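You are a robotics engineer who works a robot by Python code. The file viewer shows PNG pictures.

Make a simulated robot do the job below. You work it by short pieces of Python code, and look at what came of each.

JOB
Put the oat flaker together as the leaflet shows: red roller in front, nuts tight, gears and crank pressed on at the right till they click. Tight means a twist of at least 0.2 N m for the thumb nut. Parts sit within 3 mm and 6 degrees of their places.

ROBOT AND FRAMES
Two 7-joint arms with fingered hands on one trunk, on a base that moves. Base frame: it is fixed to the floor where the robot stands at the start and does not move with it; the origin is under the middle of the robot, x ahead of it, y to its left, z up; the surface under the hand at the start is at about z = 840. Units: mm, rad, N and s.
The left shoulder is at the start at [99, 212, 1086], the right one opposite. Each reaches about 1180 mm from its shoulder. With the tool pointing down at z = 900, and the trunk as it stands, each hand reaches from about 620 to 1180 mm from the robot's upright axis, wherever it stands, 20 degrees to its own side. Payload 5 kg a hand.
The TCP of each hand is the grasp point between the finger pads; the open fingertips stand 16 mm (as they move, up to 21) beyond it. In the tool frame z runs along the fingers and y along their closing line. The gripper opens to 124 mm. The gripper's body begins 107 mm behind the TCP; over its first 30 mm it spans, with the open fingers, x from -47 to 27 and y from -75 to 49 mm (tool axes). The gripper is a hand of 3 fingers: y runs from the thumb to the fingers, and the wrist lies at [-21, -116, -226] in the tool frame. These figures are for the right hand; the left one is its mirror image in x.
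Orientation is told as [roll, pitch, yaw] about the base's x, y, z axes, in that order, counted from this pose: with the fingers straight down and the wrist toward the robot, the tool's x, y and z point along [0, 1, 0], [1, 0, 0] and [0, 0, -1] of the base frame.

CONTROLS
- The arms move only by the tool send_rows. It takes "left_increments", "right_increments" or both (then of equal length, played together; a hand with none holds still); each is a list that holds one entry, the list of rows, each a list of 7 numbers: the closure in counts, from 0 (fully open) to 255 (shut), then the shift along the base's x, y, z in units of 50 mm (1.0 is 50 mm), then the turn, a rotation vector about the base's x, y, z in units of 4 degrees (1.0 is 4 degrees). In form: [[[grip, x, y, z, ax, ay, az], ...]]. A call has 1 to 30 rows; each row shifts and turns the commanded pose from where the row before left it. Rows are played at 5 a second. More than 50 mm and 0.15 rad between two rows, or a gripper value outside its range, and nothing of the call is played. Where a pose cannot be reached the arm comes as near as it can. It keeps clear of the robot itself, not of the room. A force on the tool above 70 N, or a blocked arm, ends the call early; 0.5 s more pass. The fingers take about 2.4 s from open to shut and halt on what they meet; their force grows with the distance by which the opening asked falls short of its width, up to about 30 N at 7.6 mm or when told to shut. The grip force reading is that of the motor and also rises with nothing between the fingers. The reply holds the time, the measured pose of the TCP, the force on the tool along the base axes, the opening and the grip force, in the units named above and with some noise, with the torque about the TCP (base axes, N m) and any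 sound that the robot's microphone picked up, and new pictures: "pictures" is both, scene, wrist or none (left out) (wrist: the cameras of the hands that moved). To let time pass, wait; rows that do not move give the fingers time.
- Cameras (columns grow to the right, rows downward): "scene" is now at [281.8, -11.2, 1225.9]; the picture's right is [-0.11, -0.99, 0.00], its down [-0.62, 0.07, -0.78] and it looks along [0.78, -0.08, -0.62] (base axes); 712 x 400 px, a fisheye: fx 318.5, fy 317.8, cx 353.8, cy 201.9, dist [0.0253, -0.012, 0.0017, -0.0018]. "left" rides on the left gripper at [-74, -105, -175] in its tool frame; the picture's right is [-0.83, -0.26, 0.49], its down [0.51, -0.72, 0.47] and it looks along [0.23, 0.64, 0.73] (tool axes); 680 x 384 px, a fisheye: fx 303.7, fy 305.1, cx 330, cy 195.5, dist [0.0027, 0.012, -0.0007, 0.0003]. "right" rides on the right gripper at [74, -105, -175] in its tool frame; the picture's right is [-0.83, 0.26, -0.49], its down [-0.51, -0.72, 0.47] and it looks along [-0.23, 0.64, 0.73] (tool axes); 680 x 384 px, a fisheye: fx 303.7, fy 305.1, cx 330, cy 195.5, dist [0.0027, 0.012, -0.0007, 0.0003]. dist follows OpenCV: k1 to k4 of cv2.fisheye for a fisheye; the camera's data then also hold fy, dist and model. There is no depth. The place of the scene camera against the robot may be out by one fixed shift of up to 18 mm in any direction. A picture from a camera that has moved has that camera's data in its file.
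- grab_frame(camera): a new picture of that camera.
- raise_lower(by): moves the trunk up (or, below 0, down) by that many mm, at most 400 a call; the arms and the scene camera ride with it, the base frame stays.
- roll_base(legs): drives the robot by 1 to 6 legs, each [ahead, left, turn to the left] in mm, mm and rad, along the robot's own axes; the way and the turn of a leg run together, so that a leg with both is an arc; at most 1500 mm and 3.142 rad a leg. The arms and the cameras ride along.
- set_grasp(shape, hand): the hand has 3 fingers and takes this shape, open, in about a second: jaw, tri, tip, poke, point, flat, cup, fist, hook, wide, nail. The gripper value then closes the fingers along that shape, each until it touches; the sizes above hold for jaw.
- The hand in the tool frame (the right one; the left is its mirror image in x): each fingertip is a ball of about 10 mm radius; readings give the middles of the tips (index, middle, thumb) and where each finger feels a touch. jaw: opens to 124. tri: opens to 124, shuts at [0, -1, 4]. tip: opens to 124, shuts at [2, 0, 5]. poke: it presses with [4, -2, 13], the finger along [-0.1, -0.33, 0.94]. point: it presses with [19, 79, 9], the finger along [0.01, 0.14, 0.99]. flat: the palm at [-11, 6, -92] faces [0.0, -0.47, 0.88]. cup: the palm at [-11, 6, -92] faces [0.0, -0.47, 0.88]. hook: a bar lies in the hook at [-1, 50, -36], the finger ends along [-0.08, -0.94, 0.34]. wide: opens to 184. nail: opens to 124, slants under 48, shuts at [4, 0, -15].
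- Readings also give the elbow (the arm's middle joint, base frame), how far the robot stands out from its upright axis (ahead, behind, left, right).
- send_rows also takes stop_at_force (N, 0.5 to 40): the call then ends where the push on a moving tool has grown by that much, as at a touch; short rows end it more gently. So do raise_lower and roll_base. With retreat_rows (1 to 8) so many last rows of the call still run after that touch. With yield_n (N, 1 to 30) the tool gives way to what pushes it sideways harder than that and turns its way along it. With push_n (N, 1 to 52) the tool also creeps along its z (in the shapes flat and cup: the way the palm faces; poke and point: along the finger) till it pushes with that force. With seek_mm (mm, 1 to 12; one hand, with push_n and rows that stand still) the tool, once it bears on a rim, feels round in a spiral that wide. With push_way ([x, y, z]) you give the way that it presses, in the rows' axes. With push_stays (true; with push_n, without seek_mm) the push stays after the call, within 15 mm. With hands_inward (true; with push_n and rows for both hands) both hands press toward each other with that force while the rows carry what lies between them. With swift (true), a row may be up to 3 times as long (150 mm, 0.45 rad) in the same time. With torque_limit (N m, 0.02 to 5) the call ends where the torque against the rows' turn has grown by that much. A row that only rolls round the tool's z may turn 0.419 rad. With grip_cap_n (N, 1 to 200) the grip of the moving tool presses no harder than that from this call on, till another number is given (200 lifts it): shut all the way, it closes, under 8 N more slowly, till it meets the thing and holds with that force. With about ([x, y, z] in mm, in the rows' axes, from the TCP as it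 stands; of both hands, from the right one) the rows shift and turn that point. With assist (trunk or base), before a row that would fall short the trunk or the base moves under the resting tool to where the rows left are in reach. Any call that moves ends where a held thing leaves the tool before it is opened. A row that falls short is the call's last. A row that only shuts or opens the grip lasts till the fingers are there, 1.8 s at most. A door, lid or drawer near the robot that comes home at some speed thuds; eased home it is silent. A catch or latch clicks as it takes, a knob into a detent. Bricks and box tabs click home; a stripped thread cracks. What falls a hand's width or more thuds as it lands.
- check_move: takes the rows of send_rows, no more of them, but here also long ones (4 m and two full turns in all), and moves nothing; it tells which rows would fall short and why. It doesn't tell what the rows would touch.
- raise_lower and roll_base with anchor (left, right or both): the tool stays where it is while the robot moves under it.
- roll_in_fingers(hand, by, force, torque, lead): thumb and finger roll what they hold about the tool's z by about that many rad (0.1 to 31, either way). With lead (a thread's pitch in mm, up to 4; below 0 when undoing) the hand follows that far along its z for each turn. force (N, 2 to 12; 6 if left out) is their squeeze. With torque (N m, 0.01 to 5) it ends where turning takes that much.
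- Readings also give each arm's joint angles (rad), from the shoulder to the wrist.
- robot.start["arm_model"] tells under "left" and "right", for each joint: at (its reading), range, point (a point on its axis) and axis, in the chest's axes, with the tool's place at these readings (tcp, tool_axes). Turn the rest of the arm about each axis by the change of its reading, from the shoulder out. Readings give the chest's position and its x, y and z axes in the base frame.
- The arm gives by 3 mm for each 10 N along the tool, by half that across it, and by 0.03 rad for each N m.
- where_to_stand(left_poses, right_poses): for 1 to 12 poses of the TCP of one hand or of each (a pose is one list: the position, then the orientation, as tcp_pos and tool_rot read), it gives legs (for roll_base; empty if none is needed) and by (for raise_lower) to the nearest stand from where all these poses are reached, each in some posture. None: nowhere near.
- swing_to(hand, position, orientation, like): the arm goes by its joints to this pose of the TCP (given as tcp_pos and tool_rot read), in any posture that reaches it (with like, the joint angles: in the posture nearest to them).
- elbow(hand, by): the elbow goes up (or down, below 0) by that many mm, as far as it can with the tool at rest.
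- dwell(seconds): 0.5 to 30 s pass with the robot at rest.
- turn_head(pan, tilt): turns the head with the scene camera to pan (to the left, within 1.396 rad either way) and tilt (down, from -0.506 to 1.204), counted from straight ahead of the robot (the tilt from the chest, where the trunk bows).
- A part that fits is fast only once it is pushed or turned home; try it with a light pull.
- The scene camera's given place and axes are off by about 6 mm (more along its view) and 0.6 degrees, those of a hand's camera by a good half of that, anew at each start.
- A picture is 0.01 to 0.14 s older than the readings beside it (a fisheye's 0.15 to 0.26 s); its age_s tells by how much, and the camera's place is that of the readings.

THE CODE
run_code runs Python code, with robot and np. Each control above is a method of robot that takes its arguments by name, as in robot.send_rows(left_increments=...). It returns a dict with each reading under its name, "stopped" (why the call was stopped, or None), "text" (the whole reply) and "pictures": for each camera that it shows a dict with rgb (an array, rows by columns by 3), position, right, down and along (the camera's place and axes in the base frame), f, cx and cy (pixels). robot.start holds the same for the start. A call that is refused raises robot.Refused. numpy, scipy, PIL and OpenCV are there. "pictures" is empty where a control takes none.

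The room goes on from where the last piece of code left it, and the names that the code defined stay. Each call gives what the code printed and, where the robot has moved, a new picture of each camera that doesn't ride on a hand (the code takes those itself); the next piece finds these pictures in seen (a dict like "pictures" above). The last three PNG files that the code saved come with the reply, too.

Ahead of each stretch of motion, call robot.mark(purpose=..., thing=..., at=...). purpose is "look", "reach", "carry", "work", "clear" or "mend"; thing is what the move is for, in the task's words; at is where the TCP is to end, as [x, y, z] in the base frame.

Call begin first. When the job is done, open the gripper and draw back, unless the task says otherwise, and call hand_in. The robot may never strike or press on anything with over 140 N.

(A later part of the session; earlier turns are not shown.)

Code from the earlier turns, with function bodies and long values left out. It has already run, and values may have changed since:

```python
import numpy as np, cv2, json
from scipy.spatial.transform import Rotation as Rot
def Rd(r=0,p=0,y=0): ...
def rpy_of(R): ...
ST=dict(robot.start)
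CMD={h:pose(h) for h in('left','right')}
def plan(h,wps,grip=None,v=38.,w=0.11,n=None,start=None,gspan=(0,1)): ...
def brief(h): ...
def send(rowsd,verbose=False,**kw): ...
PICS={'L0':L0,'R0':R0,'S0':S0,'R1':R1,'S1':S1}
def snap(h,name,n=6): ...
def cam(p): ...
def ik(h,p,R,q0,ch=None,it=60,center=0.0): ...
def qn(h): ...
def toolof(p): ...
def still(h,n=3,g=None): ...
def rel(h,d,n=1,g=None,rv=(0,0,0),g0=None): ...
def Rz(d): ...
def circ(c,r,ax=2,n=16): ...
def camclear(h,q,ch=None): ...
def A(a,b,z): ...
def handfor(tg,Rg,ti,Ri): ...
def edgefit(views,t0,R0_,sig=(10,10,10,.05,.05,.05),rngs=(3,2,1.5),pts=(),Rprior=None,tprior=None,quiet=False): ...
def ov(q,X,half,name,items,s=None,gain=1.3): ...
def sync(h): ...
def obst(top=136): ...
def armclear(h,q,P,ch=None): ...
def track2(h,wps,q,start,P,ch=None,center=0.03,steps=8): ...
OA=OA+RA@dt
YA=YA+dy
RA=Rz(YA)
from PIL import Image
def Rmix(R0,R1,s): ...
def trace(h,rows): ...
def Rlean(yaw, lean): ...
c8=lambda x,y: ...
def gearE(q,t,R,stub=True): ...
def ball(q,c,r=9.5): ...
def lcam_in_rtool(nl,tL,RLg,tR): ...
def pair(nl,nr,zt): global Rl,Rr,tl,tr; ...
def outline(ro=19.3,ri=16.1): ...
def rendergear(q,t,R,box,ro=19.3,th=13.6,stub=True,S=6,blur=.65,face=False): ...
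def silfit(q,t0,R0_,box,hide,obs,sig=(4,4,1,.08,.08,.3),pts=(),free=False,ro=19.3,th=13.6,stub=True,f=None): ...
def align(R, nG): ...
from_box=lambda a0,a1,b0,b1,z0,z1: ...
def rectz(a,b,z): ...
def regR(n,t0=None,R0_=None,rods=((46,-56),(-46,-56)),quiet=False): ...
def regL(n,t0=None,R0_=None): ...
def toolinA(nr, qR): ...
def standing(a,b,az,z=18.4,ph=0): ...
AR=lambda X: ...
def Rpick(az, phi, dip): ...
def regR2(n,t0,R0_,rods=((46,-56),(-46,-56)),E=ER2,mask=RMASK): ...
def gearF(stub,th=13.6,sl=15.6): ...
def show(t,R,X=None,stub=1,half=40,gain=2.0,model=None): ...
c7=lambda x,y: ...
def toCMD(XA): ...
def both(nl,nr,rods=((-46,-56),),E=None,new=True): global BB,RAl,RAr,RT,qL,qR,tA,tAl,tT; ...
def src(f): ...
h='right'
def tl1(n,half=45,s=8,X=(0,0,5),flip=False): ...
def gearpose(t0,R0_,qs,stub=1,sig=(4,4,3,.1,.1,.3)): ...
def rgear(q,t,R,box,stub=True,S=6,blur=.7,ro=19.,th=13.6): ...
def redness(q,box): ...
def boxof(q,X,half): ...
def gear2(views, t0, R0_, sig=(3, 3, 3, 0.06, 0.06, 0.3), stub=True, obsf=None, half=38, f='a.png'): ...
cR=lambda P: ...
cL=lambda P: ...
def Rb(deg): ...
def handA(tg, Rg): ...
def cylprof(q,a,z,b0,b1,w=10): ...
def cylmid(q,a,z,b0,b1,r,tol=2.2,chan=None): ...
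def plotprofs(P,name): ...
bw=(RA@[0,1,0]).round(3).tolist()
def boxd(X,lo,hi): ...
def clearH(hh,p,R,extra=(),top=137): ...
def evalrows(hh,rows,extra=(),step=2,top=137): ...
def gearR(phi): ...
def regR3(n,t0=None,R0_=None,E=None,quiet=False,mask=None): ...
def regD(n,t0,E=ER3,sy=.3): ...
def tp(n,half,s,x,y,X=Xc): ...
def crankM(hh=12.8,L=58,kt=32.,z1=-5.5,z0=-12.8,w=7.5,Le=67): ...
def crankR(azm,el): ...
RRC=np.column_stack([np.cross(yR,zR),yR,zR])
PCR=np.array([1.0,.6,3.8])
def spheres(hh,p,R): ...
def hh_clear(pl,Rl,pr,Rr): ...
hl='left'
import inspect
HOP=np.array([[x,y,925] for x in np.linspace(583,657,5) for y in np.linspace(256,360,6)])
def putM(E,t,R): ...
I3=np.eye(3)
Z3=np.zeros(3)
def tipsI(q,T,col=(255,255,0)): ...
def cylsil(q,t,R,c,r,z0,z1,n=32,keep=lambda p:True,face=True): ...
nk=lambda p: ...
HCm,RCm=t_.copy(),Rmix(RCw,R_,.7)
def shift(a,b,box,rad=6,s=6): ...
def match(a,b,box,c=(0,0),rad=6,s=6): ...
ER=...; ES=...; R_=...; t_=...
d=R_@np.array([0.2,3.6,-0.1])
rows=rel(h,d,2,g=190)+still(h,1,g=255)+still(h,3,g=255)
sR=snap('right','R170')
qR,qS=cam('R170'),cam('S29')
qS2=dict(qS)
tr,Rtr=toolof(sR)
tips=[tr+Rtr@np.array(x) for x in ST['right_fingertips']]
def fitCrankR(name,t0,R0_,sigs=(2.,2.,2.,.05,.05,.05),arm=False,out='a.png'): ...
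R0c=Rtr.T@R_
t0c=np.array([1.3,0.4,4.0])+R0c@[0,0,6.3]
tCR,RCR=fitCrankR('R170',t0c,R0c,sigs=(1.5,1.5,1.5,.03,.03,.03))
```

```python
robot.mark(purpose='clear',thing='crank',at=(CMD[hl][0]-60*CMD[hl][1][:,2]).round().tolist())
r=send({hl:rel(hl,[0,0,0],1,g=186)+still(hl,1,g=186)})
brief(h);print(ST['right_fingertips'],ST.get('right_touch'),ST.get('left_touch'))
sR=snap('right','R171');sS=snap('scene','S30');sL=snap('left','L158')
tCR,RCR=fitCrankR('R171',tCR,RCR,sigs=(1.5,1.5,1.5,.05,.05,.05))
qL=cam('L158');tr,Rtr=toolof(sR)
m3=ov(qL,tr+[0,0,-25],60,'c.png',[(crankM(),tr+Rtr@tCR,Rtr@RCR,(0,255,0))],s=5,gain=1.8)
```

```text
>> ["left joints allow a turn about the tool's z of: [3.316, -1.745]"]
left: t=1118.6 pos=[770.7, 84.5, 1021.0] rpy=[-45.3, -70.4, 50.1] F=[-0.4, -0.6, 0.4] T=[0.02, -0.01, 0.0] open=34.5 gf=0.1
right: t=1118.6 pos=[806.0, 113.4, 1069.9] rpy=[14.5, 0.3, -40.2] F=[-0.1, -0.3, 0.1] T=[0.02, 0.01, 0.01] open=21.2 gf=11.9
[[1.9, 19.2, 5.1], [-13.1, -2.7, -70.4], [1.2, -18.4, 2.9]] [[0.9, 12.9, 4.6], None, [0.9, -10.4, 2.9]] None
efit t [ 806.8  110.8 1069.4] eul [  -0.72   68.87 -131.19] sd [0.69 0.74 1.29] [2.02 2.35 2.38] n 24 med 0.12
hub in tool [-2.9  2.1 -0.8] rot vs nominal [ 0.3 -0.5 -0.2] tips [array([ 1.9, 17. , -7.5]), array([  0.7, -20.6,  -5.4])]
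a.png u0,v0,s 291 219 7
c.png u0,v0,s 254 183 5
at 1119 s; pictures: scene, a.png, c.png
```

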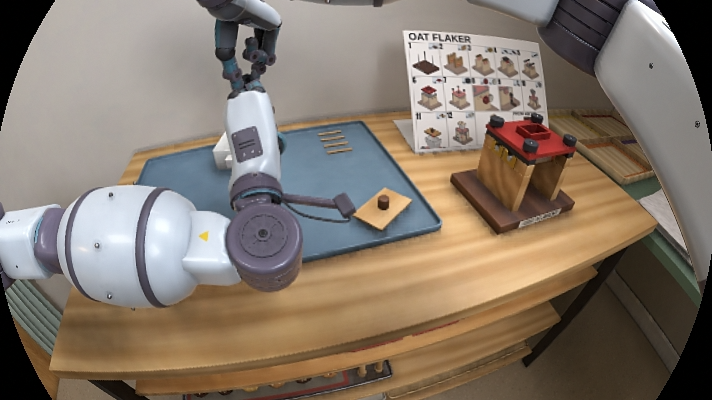

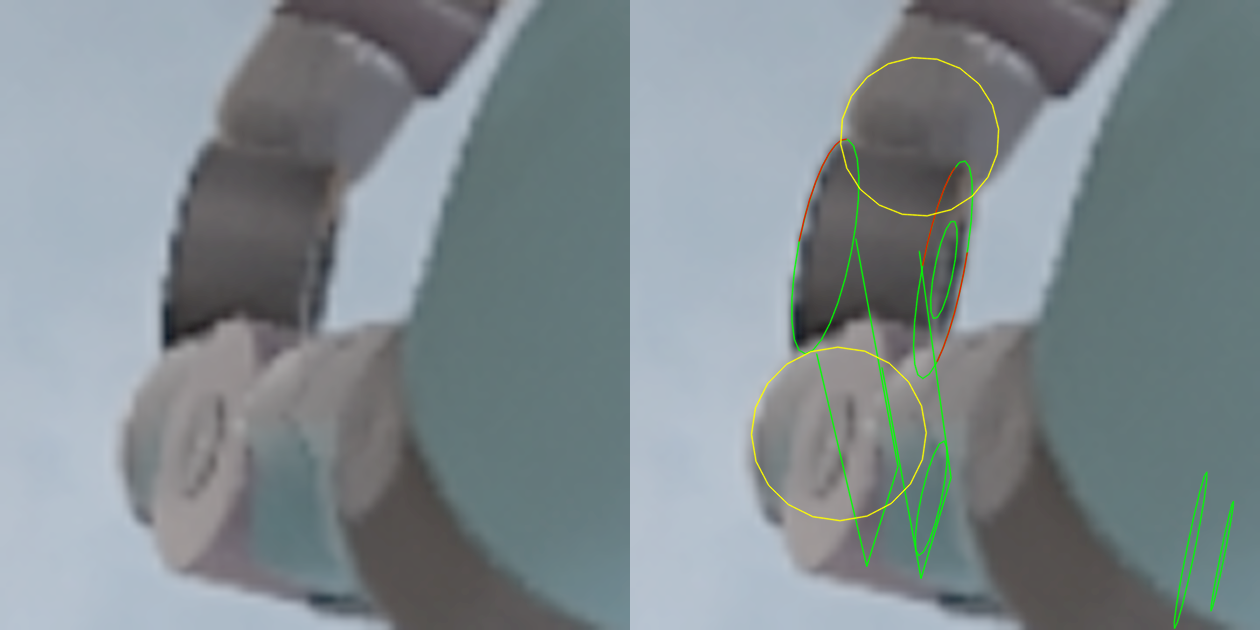

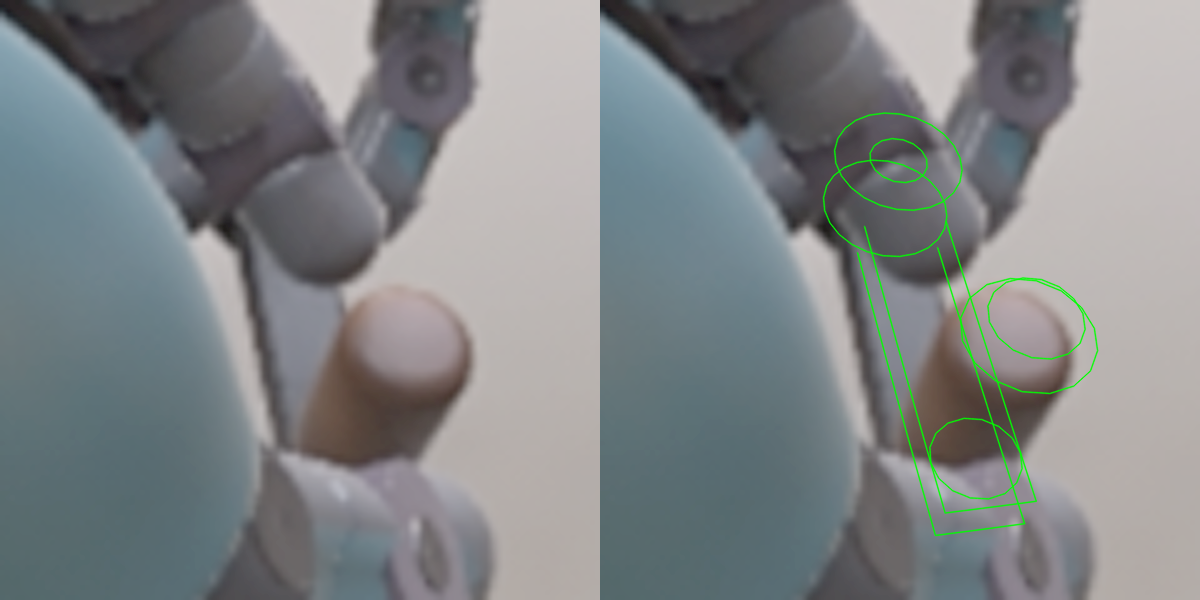

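```python
pL,RL=CMD[hl]
wps=[(pL-45*RL[:,2]+[0,0,0],RL)]
rows=plan(hl,wps,v=14)
print(robot.check_move(left_increments=[rows])['text'])
r=send({hl:rows})
brief(h);print(ST['right_fingertips'],ST.get('right_touch'),ST.get('left_touch'))
sR=snap('right','R172');sS=snap('scene','S31');sL=snap('left','L159')
tCR,RCR=fitCrankR('R172',tCR,RCR,sigs=(1.5,1.5,1.5,.05,.05,.05))
qL=cam('L159');tr,Rtr=toolof(sR)
m3=ov(qL,tr+[0,0,-25],50,'c.png',[(crankM(),tr+Rtr@tCR,Rtr@RCR,(0,255,0))],s=6,gain=1.8)
```

```text
every row is in reach
left fingertips at the last pose, as now bent (base frame): [[737.0, 88.0, 1058.0], [668.0, 90.0, 1039.0], [725.0, 75.0, 1006.0]]
DEV left [-2.3  0.7  0.9] 0.004
  >> ["left joints allow a turn about the tool's z of: [5.585, -2.094]"]
left: t=1120.3 pos=[725.2, 83.0, 1033.0] rpy=[-45.2, -70.2, 50.1] F=[-0.3, 0.4, -0.3] T=[0.02, 0.02, -0.01] open=34.5 gf=0.1
right: t=1120.3 pos=[805.7, 113.4, 1069.4] rpy=[14.5, 0.3, -40.2] F=[0.6, 0.7, -0.2] T=[-0.03, -0.01, 0.02] open=21.3 gf=11.7
[[1.9, 19.2, 5.1], [-13.1, -2.7, -70.4], [1.2, -18.4, 2.9]] [[1.8, 12.9, 5.4], None, [1.2, -11.4, 2.6]] None
efit t [ 806.8  111.  1069.1] eul [  -1.13   68.95 -131.17] sd [0.69 0.74 1.28] [2.02 2.36 2.35] n 26 med 0.1
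hub in tool [-2.5  2.2 -0.8] rot vs nominal [-0.1 -0.4 -0.2] tips [array([ 2.2, 17. , -7. ]), array([  1. , -20.6,  -5.2])]
a.png u0,v0,s 291 219 7
c.png u0,v0,s 290 211 6
at 1120 s; pictures: scene, a.png, c.png
```

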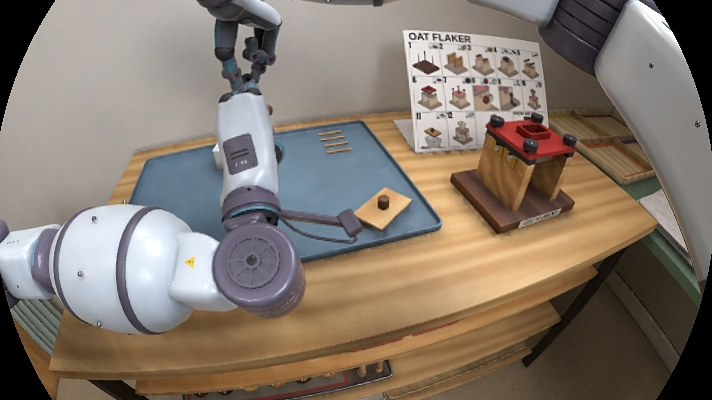

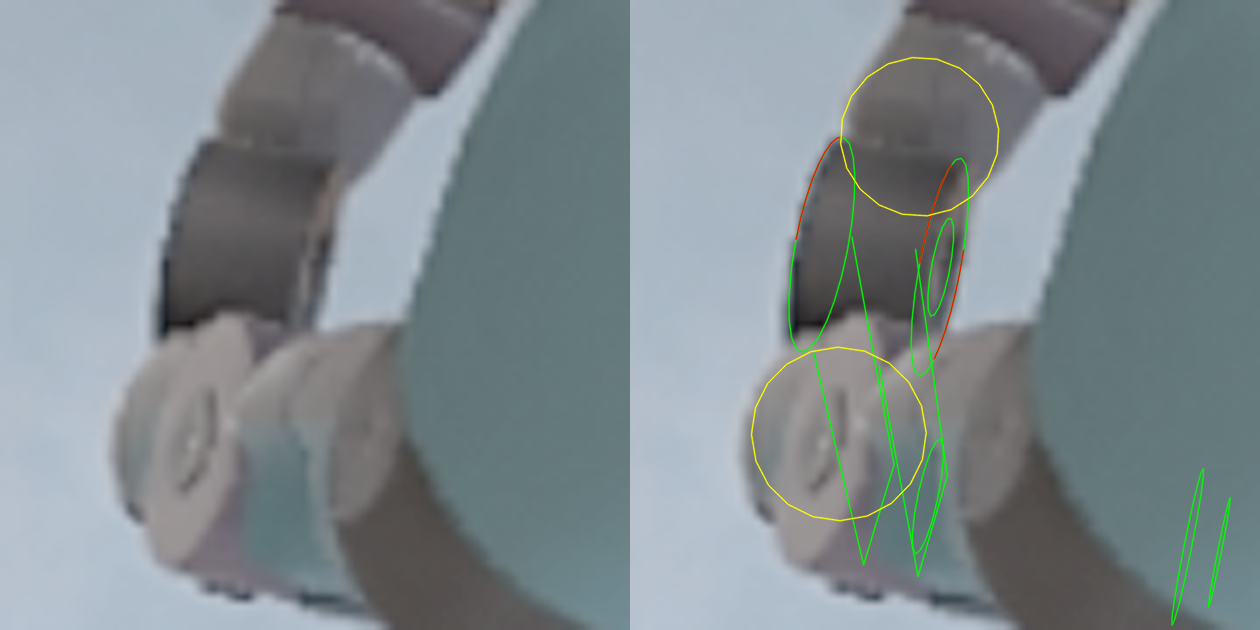

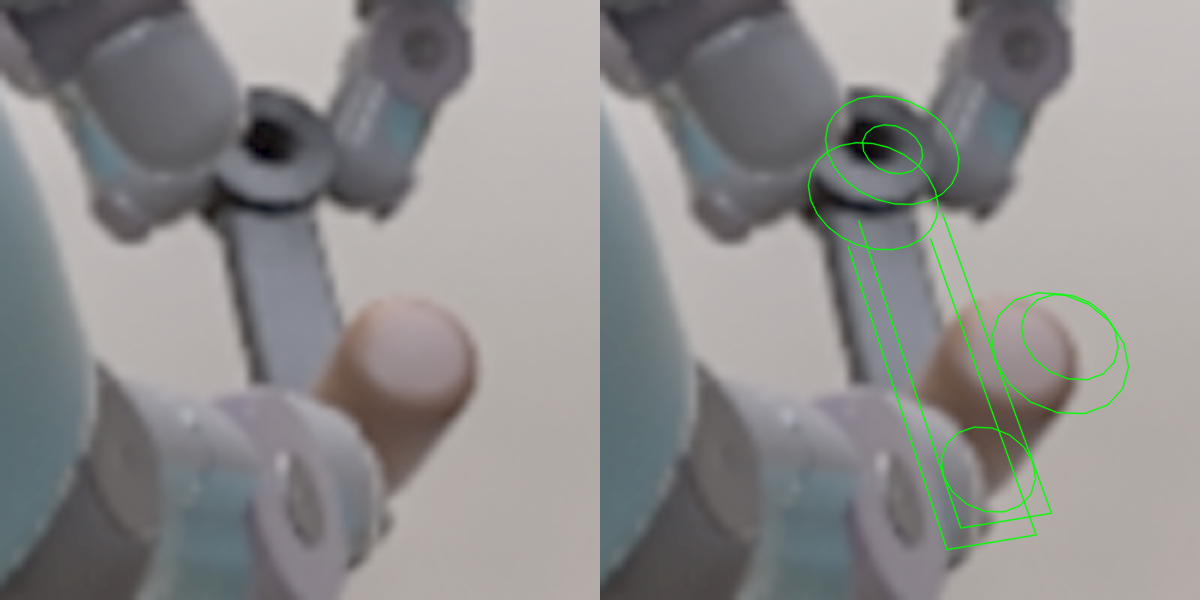

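```python
print([k for k in PICS][-40:])
qR=cam('R172');tt,Rt=toolof(PICS['R172'])
best=None
for du,dv in[(-3.5,-1.5),(-2.5,-1.5),(-3.5,-.5),(-2.5,-2.5)]:
    qL2=dict(qL);qL2['cx']=qL['cx']+du;qL2['cy']=qL['cy']+dv
    t,R=tt+Rt@tCR,Rt@RCR@Rot.from_rotvec([0,0.03,-0.04]).as_matrix();tp,Rp=tt+Rt@np.array([-2.2,1.0,-1.8]),Rt@RCR
    for it in range(3):
        ER=cylsil(qR,t,R,(0,0),11.5,-12.8,0,keep=lambda p:(p[2]<-12 and -5<p[1]) or (p[2]>-1 and -5<p[1]<7),face=True)
        EL=[e for e in circ((0,0,0),11.5,n=24) if abs(e[0][1])<9]+[((14,-7.5,-12.8),(38,-7.5,-12.8)),((14,7.5,-5.5),(32,7.5,-5.5))]+cylsil(qL2,t,R,(57.5,0),9.6,10,30.5,keep=lambda p:p[2]>12,face=False)
        t,R=edgefit([(qR,ER),(qL2,EL)],t,R,sig=(1.5,1.5,1.5,.06,.06,.06),rngs=(4,2.5,1.5),Rprior=Rp,tprior=tp,quiet=it<2)
    ti,Ri=Rt.T@(t-tt),Rt.T@R
    print(du,dv,'hub in tool',ti.round(1),'rot vs nominal',np.degrees(Rot.from_matrix(RRC@Ri).as_rotvec()).round(1))
    if best is None:
        best=(ti,Ri);ov(qL2,tr+[0,0,-25],50,'c.png',[(crankM(),t,R,(0,255,0)),(EL,t,R,(255,0,0))]+tipsI(qL2,[tt+Rt@np.array(x) for x in ST['right_fingertips']]),s=6,gain=1.8)
```

```text
['L148', 'R151', 'L149', 'R152', 'R153', 'L150', 'R154', 'R155', 'R156', 'R157', 'R158', 'R159', 'R160', 'R161', 'R162', 'R163', 'R164', 'L151', 'R165', 'L152', 'L153', 'L154', 'R166', 'L155', 'R167', 'S26', 'L156', 'R168', 'S27', 'R169', 'S28', 'L157', 'R170', 'S29', 'R171', 'S30', 'L158', 'R172', 'S31', 'L159']
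efit t [ 805.5  111.5 1068.7] eul [  -8.7    71.56 -139.72] sd [0.45 0.39 0.36] [0.77 0.97 0.73] n 95 med 0.17
-3.5 -1.5 hub in tool [-3.1  0.9 -0.6] rot vs nominal [ 0.4  2.5 -2.9]
c.png u0,v0,s 286 209 6
efit t [ 805.4  112.4 1068.9] eul [  -9.35   71.47 -139.99] sd [0.49 0.38 0.36] [0.77 0.95 0.74] n 94 med 0.19
-2.5 -1.5 hub in tool [-2.4  0.2 -0.6] rot vs nominal [-0.   2.4 -2.9]
efit t [ 805.8  111.4 1069.7] eul [  -8.72   71.69 -139.68] sd [0.43 0.39 0.35] [0.76 0.96 0.73] n 95 med 0.18
-3.5 -0.5 hub in tool [-2.7  1.2 -1.5] rot vs nominal [ 0.3  2.6 -2.8]
efit t [ 805.4  112.5 1068. ] eul [  -9.87   71.34 -140.38] sd [0.48 0.38 0.36] [0.77 0.95 0.73] n 90 med 0.18
-2.5 -2.5 hub in tool [-2.6  0.2  0.3] rot vs nominal [-0.2  2.3 -3.1]
at 1120 s; pictures: c.png
```

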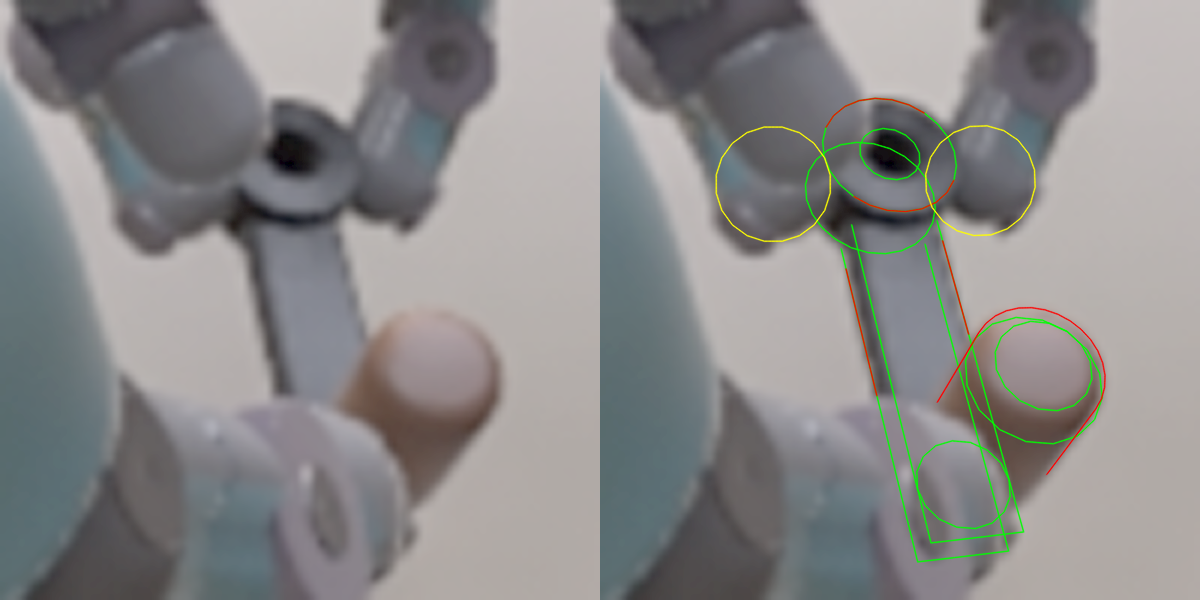

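```python
tCR=np.array([-2.7,0.6,-0.7]);RCR=RRC.T@Rot.from_rotvec(np.radians([0.2,2.4,-2.9])).as_matrix()
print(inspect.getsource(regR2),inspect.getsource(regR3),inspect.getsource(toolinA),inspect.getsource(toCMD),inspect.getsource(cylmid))
for n in['R160','R161','R162','R163','R164']:
    tt,Rt=toolof(PICS[n]);print(n,((tt-OA)@RA).round(),np.degrees(rpy_of(Rt)).round())
q=cam('R164');ov(q,A(0,-90,91),60,'a.png',[(circ((-18,-99,90.9),5,ax=1)+circ((-18,-86.6,90.9),5,ax=1),OA,RA,(0,255,0))],s=5)
q=cam('R163');ov(q,A(0,-90,91),60,'b.png',[(circ((-18,-99,90.9),5,ax=1)+circ((-18,-86.6,90.9),5,ax=1),OA,RA,(0,255,0))],s=5)
```

```text
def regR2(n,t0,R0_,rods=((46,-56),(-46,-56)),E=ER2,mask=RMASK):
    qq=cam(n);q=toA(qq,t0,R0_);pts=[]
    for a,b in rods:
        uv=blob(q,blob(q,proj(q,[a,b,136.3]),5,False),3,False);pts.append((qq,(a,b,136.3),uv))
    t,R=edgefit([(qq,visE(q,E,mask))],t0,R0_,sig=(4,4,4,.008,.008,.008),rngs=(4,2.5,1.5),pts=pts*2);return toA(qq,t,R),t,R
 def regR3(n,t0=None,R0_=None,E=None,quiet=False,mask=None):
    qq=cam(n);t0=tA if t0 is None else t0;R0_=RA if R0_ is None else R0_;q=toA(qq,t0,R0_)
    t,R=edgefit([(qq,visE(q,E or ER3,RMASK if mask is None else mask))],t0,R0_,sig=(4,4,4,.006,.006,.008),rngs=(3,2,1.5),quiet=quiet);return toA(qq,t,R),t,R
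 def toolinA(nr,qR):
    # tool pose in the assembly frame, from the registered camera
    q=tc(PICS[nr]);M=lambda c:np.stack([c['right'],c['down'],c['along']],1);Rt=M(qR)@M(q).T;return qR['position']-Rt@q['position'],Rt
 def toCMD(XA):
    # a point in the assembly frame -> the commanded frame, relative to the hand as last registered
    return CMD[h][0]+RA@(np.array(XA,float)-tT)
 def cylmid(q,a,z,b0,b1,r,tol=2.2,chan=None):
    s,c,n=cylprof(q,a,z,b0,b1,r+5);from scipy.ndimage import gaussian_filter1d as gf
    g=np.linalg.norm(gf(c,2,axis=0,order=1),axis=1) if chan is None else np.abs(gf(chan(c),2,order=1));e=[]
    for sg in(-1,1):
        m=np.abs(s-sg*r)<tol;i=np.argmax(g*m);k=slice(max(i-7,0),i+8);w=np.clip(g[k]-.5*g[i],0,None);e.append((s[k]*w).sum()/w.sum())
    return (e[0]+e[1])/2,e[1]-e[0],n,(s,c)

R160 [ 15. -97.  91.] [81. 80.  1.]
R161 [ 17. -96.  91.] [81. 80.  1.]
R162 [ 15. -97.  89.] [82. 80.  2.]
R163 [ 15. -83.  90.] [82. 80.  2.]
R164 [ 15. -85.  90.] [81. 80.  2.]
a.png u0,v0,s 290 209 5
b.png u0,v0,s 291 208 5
at 1120 s; pictures: a.png, b.png
```

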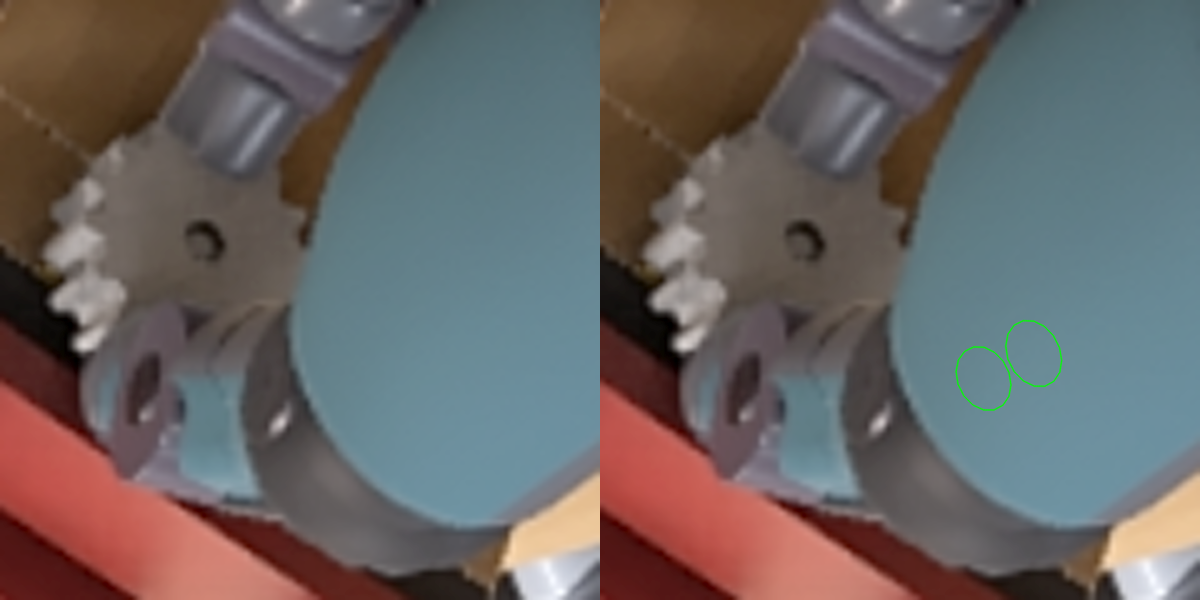

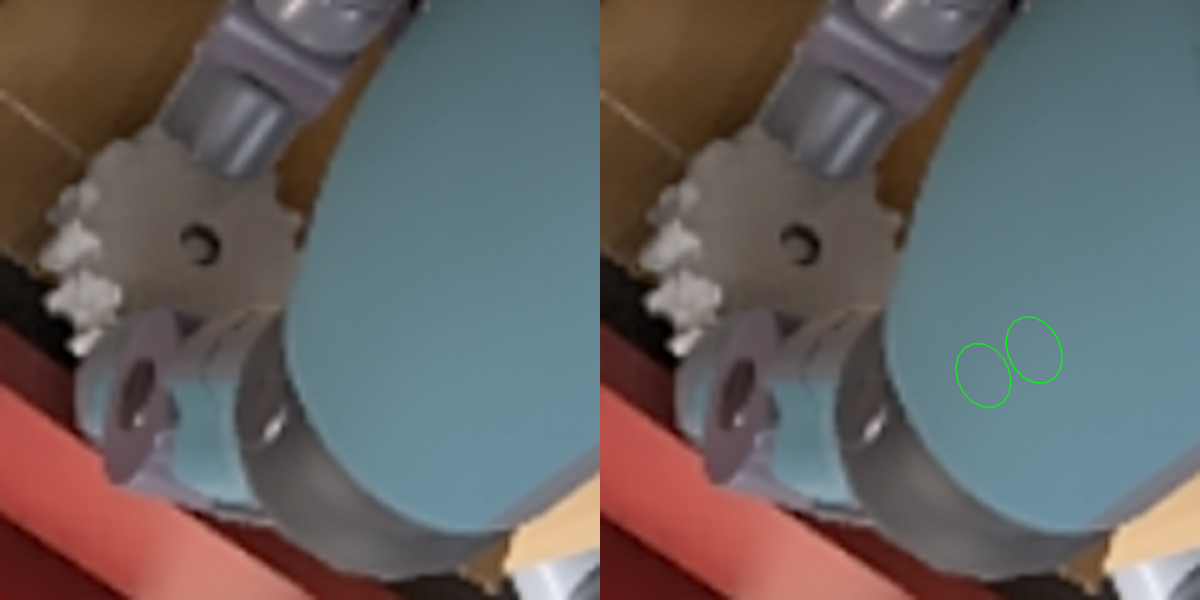

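```python
CMD[h]=sync(h);CMD[hl]=sync(hl)
RCA=np.column_stack([[0,0,-1.],[1.,0,0],[0,-1.,0]]);RCt=RA@RCA
pP,RP=handfor(A(-18,-126,90.9),RCt,tCR,RCR)
print(pP.round(1),np.degrees(rpy_of(RP)).round(1),np.degrees(Rot.from_matrix(RP@CMD[h][1].T).magnitude()))
exC=[np.r_[tCR+RCR@np.array(c),r_] for c,r_ in[((0,0,-6),14),((30,0,-9),10),((60,0,-9),12),((57.5,0,10),11),((57.5,0,25),11)]]
p0,R0r=CMD[h]
wpsR=[(p0+[8,-50,25],Rmix(R0r,RP,.06)),([790,-200,1100],Rmix(R0r,RP,.45)),([750,-420,1100],Rmix(R0r,RP,.85)),(pP-32*np.array(bw)+[0,0,85],RP),(pP-12*np.array(bw)+[0,0,20],RP),(pP,RP)]
rowsR=plan(h,wpsR,v=30,w=.08);print(len(rowsR))
evalrows(h,rowsR,exC,step=2)
for i,(p,R) in enumerate(trace(h,rowsR)[:8]):
    a_,ra=spheres('left',*CMD[hl]);print(i,min((np.linalg.norm(a_-(p+R@e[:3]),axis=1)-ra).min()-e[3] for e in exC).round(),end='; ')
```

```text
[ 730.6 -511.7  957.4] [32.6 -2.9 11.4] 55.00731422373117
28
0 [ 808.  107. 1074.] [ 2.51  0.26 -1.53  1.61  1.19 -1.76  2.04] e 0.0 clr [364, 327, 217, 231, 156] arm 197 375 cam 108
2 [ 814.   62. 1094.] [ 2.54  0.36 -1.52  1.65  1.2  -1.71  1.96] e 0.0 clr [329, 296, 261, 279, 176] arm 206 344 cam 108
4 [ 812.    5. 1097.] [ 2.52  0.51 -1.5   1.75  1.2  -1.63  1.86] e 0.0 clr [272, 257, 305, 330, 179] arm 209 307 cam 108
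6 [ 807.  -55. 1099.] [ 2.5   0.65 -1.46  1.82  1.21 -1.56  1.75] e 0.0 clr [213, 226, 353, 385, 180] arm 208 280 cam 108
8 [ 801. -115. 1100.] [ 2.47  0.8  -1.42  1.87  1.24 -1.48  1.6 ] e 0.0 clr [154, 205, 404, 441, 181] arm 209 264 cam 108
10 [ 793. -176. 1100.] [ 2.43  0.93 -1.37  1.9   1.29 -1.39  1.44] e 0.0 clr [97, 193, 456, 497, 181] arm 188 262 cam 108
12 [ 785. -235. 1100.] [ 2.38  1.06 -1.32  1.89  1.37 -1.3   1.24] e 0.0 clr [48, 196, 509, 553, 181] arm 164 270 cam 108
14 [ 774. -295. 1100.] [ 2.33  1.17 -1.27  1.85  1.5  -1.23  1.02] e 0.0 clr [27, 209, 562, 609, 181] arm 159 281 cam 108
16 [ 761. -354. 1100.] [ 2.29  1.26 -1.23  1.79  1.66 -1.18  0.77] e 0.0 clr [24, 222, 615, 665, 181] arm 161 291 cam 108
18 [ 751. -411. 1100.] [ 2.24  1.32 -1.19  1.69  1.82 -1.18  0.51] e 0.0 clr [24, 234, 668, 720, 181] arm 158 299 cam 108
20 [ 744. -476. 1090.] [ 2.2   1.36 -1.16  1.57  1.95 -1.21  0.28] e 0.0 clr [19, 238, 728, 781, 171] arm 164 299 cam 108
22 [ 739. -535. 1059.] [ 2.13  1.38 -1.15  1.44  2.07 -1.24  0.06] e 0.0 clr [61, 229, 780, 833, 140] arm 172 289 cam 108
24 [ 735. -537. 1013.] [ 2.05  1.41 -1.17  1.46  2.12 -1.18 -0.03] e 0.0 clr [62, 209, 779, 831, 95] arm 145 268 cam 108
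26 [ 732. -516.  964.] [ 1.97  1.43 -1.19  1.53  2.14 -1.07 -0.04] e 0.0 clr [28, 190, 758, 808, 46] arm 102 246 cam 108
27 [ 731. -512.  957.] [ 1.96  1.44 -1.2   1.55  2.14 -1.05 -0.04] e 0.0 clr [20, 189, 753, 804, 39] arm 95 244 cam 108
0 31.0; 1 37.0; 2 55.0; 3 72.0; 4 91.0; 5 113.0; 6 136.0; 7 161.0;
at 1120 s; pictures: none, as the robot has not moved
```

```python
Hh=np.array([619.5,308.2,925.])
def rect(c,hx,hy,z):
    P=[(c[0]+sx*hx,c[1]+sy*hy,z) for sx,sy in[(1,1),(1,-1),(-1,-1),(-1,1),(1,1)]];return list(zip(P[:-1],P[1:]))
for n,f in[('R153','a.png'),('L150','b.png'),('S26','c.png')]:
    q=cam(n);print(n,q['position'].round());ov(q,Hh-[0,0,35],50,f,[(rect((0,0),29,47.5,0),Hh,Rz(11.5),(0,255,0))],s=7,gain=1.4)
```

```text
R153 [ 635.  229. 1100.]
a.png u0,v0,s 159 200 7
L150 [ 618.  484. 1221.]
b.png u0,v0,s 580 211 7
S26 [ 282.   -9. 1221.]
c.png u0,v0,s 90 194 7
at 1120 s; pictures: a.png, b.png, c.png
```

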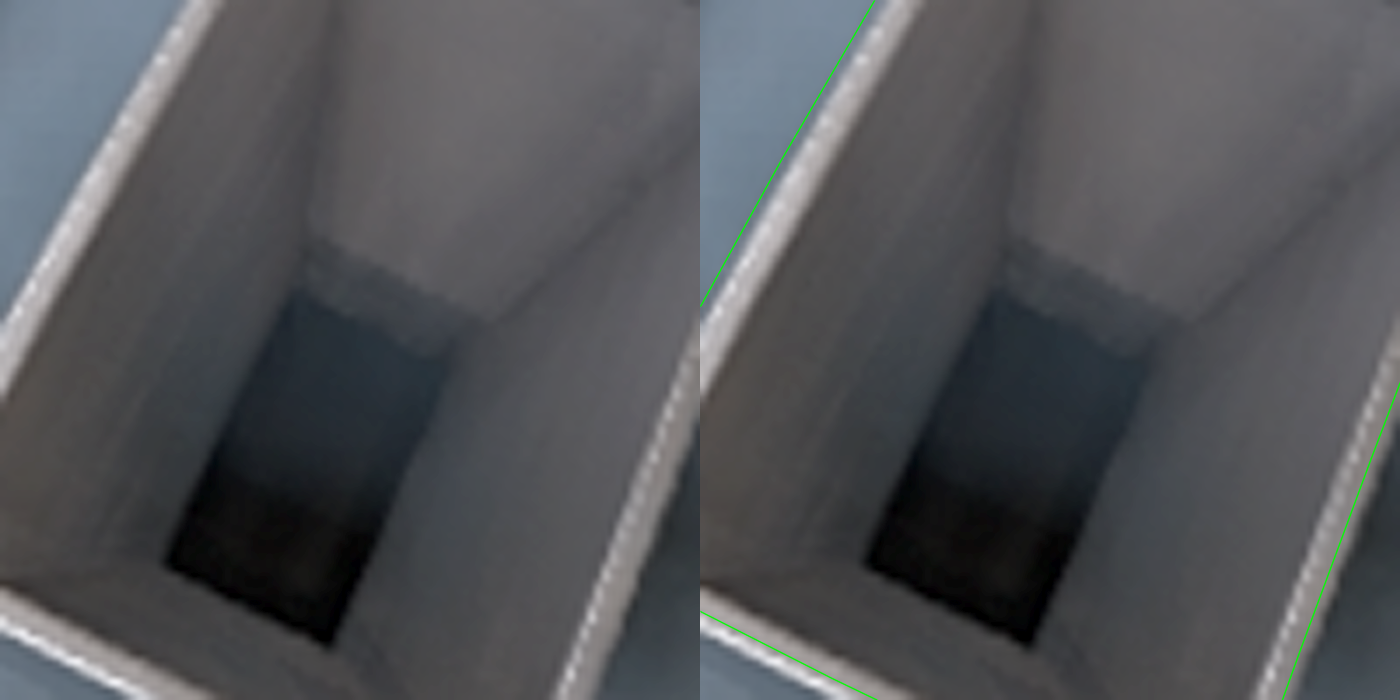

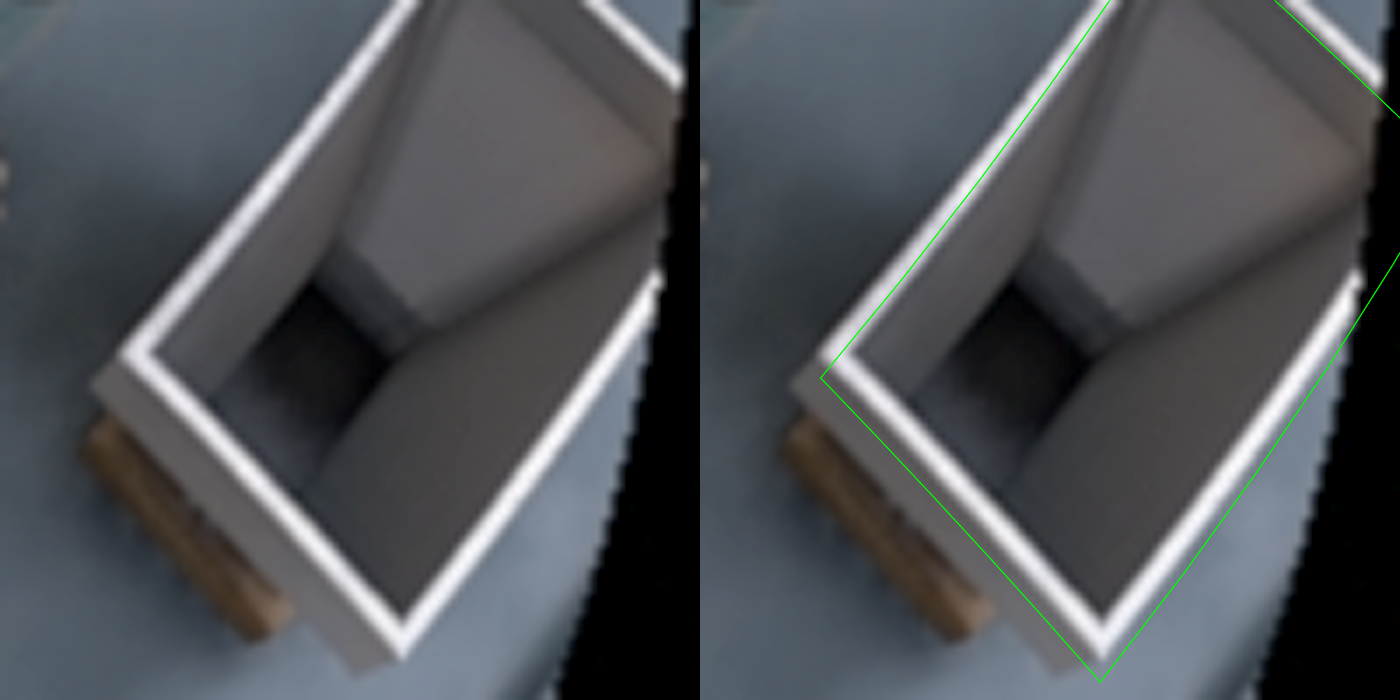

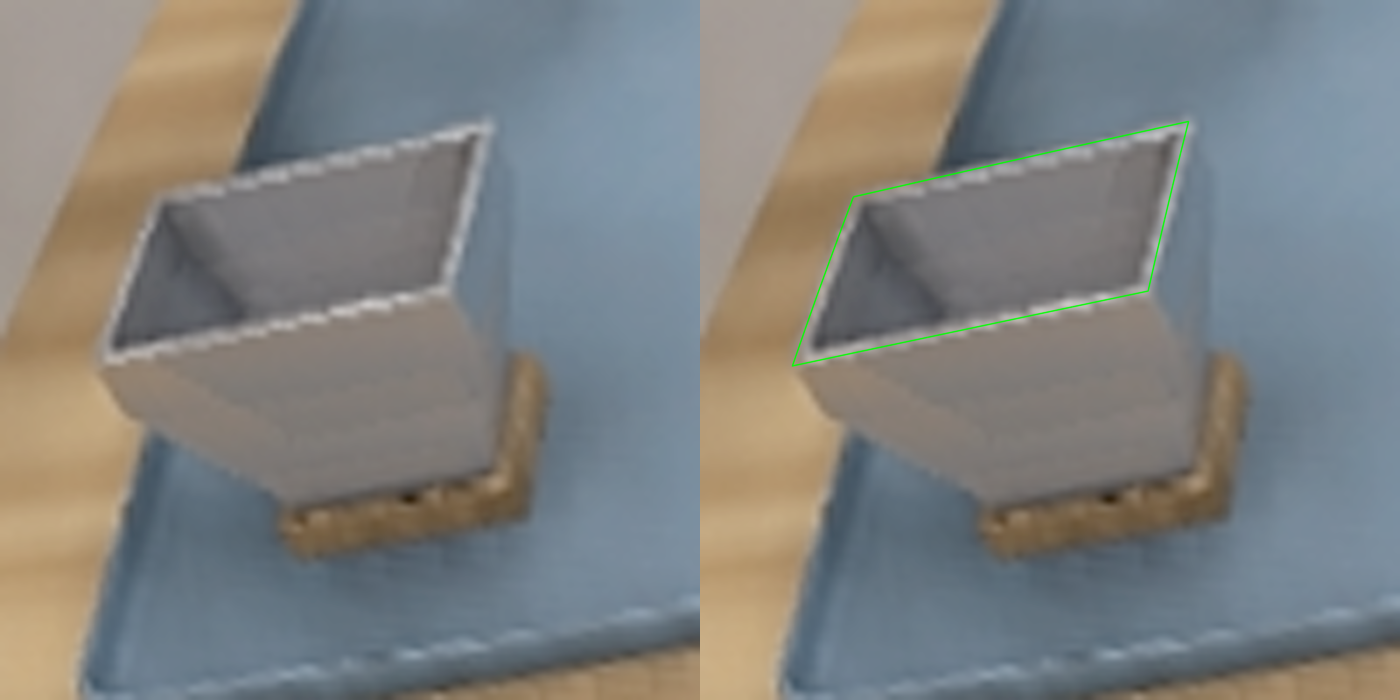

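```python
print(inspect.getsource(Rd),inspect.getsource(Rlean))
pL,RL=CMD[hl]
RH=Rd(11.5)
wpsL=[(pL+[-25,70,35],Rmix(RL,RH,.25)),([640,260,1045],Rmix(RL,RH,.8)),([620,308,985],RH)]
rowsL=plan(hl,wpsL,v=24,w=.075);print(len(rowsL))
q=qn(hl);TR=trace(h,rowsR)
for i,(p,R) in enumerate(trace(hl,rowsL)):
    q,e,a,el=ik(hl,p,R,q,it=8,center=.03)
    if i%2==0 or i==len(rowsL)-1:
        print(i,p.round(),q.round(2),'e',round(e,1),'hop',round(armclear(hl,q,HOP)),clearH(hl,p,R)[2],'hh',hh_clear(p,R,*TR[min(i,len(TR)-1)])[0],'cam',round(camclear(hl,q)),el.round())
q=track2(hl,[([620,308,918],RH),([630,300,1010],RH),([690,0,1110],RH),(A(0,0,240),Rd(YA)),(A(0,0,190),Rd(YA))],q,([620,308,985],RH),obst())
```

```text
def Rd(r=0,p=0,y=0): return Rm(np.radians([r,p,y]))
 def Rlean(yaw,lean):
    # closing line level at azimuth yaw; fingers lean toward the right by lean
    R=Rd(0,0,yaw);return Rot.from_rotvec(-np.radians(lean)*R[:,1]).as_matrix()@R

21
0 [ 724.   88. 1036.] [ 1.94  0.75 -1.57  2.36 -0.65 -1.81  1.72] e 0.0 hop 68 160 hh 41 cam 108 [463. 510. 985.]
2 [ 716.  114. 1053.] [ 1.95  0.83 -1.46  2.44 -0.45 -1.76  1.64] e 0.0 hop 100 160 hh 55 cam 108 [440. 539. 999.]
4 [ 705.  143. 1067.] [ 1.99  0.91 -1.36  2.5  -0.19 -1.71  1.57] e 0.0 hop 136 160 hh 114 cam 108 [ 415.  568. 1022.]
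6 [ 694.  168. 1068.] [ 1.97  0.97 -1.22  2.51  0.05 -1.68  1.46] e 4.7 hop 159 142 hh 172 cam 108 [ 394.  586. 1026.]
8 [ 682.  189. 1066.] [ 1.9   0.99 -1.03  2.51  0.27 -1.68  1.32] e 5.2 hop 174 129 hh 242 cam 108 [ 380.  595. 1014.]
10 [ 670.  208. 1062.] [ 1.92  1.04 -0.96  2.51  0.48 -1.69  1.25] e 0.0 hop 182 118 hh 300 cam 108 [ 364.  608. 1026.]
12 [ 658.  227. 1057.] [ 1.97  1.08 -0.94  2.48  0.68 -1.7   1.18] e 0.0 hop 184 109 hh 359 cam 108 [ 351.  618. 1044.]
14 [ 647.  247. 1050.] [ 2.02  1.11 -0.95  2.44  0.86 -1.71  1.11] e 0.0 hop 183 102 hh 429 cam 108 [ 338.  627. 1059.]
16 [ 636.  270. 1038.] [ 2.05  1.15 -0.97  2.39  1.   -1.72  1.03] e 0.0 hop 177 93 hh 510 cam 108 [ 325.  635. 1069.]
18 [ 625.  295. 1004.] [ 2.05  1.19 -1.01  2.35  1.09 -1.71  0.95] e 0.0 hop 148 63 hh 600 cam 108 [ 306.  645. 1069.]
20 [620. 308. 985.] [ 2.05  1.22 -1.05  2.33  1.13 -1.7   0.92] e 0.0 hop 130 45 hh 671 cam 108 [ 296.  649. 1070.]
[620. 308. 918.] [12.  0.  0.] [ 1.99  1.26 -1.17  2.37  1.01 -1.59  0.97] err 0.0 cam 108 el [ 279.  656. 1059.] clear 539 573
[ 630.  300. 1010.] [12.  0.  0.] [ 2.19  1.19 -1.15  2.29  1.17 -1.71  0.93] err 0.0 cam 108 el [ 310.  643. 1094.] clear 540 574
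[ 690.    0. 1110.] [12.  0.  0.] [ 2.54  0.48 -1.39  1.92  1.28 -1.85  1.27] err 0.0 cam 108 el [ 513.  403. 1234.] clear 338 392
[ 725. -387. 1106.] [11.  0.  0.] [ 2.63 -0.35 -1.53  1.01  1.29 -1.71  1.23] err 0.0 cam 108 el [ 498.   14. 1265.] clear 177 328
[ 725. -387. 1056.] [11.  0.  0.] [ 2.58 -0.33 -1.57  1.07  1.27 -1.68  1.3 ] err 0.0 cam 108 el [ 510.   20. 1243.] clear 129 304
at 1120 s; pictures: none, as the robot has not moved
```

```python
RH=Rd(0,0,11.5)
wpsL=[(pL+[-8,80,35],Rmix(RL,RH,.22)),([670,265,1050],Rmix(RL,RH,.75)),([622,308,985],RH)]
rowsL=plan(hl,wpsL,v=22,w=.068);print(len(rowsL))
wpsR=[(p0+[8,-50,25],Rmix(R0r,RP,.06)),([790,-200,1108],Rmix(R0r,RP,.45)),([750,-425,1110],Rmix(R0r,RP,.85)),(pP-34*np.array(bw)+[0,0,90],RP),(pP-12*np.array(bw)+[0,0,20],RP),(pP,RP)]
rowsR=plan(h,wpsR,v=29,w=.08);print(len(rowsR))
q=qn(hl);TR=trace(h,rowsR)
for i,(p,R) in enumerate(trace(hl,rowsL)):
    q,e,a,el=ik(hl,p,R,q,it=8,center=.03);a_,ra=spheres('left',p,R);pr_,Rr_=TR[min(i,len(TR)-1)]
    if i%2==0 or i==len(rowsL)-1:
        print(i,p.round(),q.round(2),'e',round(e,1),'hop',round(armclear(hl,q,HOP)),clearH(hl,p,R)[2],'hh',hh_clear(p,R,pr_,Rr_)[0],min((np.linalg.norm(a_-(pr_+Rr_@e[:3]),axis=1)-ra).min()-e[3] for e in exC).round(),'cam',round(camclear(hl,q)),el.round())
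q=track2(hl,[([620,308,918],RH),([630,300,1010],RH),([690,0,1110],RH),(A(0,0,240),Rd(0,0,YA)),(A(0,0,190),Rd(0,0,YA))],q,([620,308,985],RH),obst())
print(robot.check_move(left_increments=[rowsL+still(hl,len(rowsR)-len(rowsL))],right_increments=[rowsR])['text'])
```

```text
22
30
0 [ 726.   89. 1036.] [ 1.94  0.75 -1.57  2.36 -0.65 -1.8   1.72] e 0.0 hop 67 158 hh 40 34.0 cam 108 [462. 510. 985.]
2 [ 723.  123. 1054.] [ 1.95  0.84 -1.46  2.43 -0.45 -1.74  1.68] e 0.0 hop 97 152 hh 53 78.0 cam 108 [435. 544. 999.]
4 [ 719.  157. 1068.] [ 1.98  0.94 -1.35  2.47 -0.2  -1.68  1.64] e 0.0 hop 132 152 hh 118 144.0 cam 108 [ 406.  576. 1020.]
6 [ 713.  183. 1068.] [ 2.01  1.01 -1.28  2.49  0.03 -1.64  1.6 ] e 0.0 hop 159 140 hh 178 217.0 cam 108 [ 381.  597. 1037.]
8 [ 706.  204. 1066.] [ 2.04  1.06 -1.22  2.48  0.25 -1.61  1.55] e 0.0 hop 171 127 hh 241 291.0 cam 108 [ 360.  613. 1053.]
10 [ 698.  222. 1063.] [ 2.08  1.11 -1.18  2.46  0.46 -1.59  1.49] e 0.0 hop 176 117 hh 280 349.0 cam 108 [ 343.  625. 1066.]
12 [ 688.  239. 1059.] [ 2.12  1.15 -1.15  2.43  0.65 -1.58  1.42] e 0.0 hop 180 109 hh 335 401.0 cam 108 [ 328.  633. 1078.]
14 [ 676.  256. 1053.] [ 2.15  1.17 -1.14  2.39  0.83 -1.58  1.35] e 0.0 hop 183 104 hh 402 458.0 cam 108 [ 315.  640. 1086.]
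16 [ 663.  274. 1044.] [ 2.17  1.2  -1.13  2.35  0.98 -1.59  1.28] e 0.0 hop 181 97 hh 479 518.0 cam 108 [ 303.  646. 1092.]
18 [ 644.  292. 1018.] [ 2.17  1.24 -1.14  2.33  1.1  -1.6   1.22] e 0.0 hop 162 75 hh 563 579.0 cam 108 [ 286.  653. 1091.]
20 [625. 306. 990.] [ 2.15  1.28 -1.16  2.32  1.18 -1.61  1.18] e 0.0 hop 136 49 hh 636 638.0 cam 108 [ 271.  659. 1088.]
21 [622. 308. 985.] [ 2.15  1.28 -1.17  2.32  1.19 -1.61  1.17] e 0.0 hop 132 45 hh 669 670.0 cam 108 [ 269.  660. 1088.]
[620. 308. 918.] [ 0.  0. 12.] [ 2.06  1.32 -1.25  2.36  1.07 -1.5   1.22] err 0.0 cam 108 el [ 254.  666. 1072.] clear 553 589
[ 630.  300. 1010.] [ 0.  0. 12.] [ 2.22  1.24 -1.19  2.29  1.22 -1.64  1.17] err 0.0 cam 108 el [ 286.  653. 1099.] clear 554 591
[ 690.    0. 1110.] [ 0.  0. 12.] [ 2.53  0.53 -1.37  1.95  1.31 -1.82  1.54] err 0.0 cam 108 el [ 507.  422. 1225.] clear 354 402
[ 725. -387. 1106.] [ 0.  0. 11.] [ 2.62 -0.29 -1.51  1.09  1.3  -1.69  1.53] err 0.0 cam 108 el [ 509.   38. 1264.] clear 179 328
[ 725. -387. 1056.] [ 0.  0. 11.] [ 2.57 -0.28 -1.56  1.15  1.28 -1.66  1.59] err 0.0 cam 108 el [ 520.   44. 1242.] clear 137 303
every row is in reach
left fingertips at the last pose, as now bent (base frame): [[650.0, 311.0, 980.0], [616.0, 318.0, 1042.0], [596.0, 301.0, 981.0]]
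right fingertips at the last pose, as now bent (base frame): [[750.0, -502.0, 956.0], [735.0, -559.0, 1011.0], [712.0, -512.0, 955.0]]
at 1120 s; pictures: scene
```

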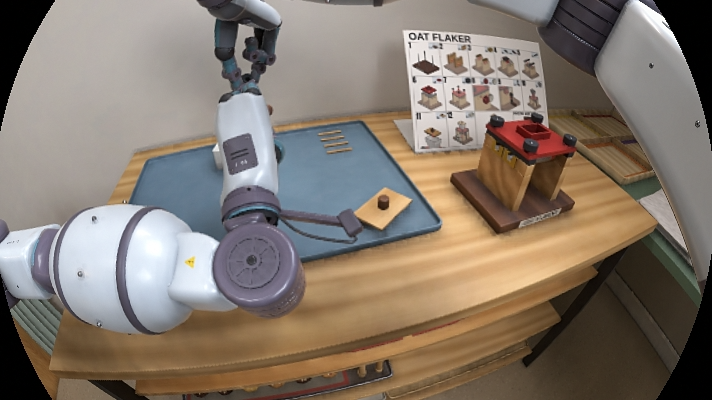

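```python
robot.mark(purpose='carry',thing='crank',at=pP.round().tolist())
rowsL=plan(hl,wpsL,grip=60,v=22,w=.068,gspan=(.3,.9))
r=send({h:rowsR,hl:rowsL})
print(ST['right_fingertips'],ST.get('right_touch'))
sR=snap('right','R173');sS=snap('scene','S32');sL=snap('left','L160')
Image.fromarray(sR['rgb']).resize((1360,768)).save('a.png');Image.fromarray(sL['rgb']).resize((1360,768)).save('b.png')
```

```text
>> ["left joints allow a turn about the tool's z of: [4.014, -1.745]", "right joints allow a turn about the tool's z of: [2.793, -1.745]"]
right: t=1126.7 pos=[730.6, -510.7, 958.4] rpy=[32.1, -2.3, 11.5] F=[-0.2, -0.7, -0.2] T=[-0.03, 0.01, 0.01] open=20.3 gf=12.3
left: t=1126.7 pos=[621.8, 307.9, 986.1] rpy=[0.2, 0.1, 11.5] F=[-0.4, 0.7, -0.3] T=[0.0, 0.01, -0.01] open=95.0 gf=0.0
[[2.3, 19.6, 5.7], [-13.1, -2.7, -70.4], [1.2, -18.4, 2.9]] [[1.9, 13.1, 4.9], None, [0.9, -11.4, 2.3]]
at 1127 s; pictures: scene, a.png, b.png
```

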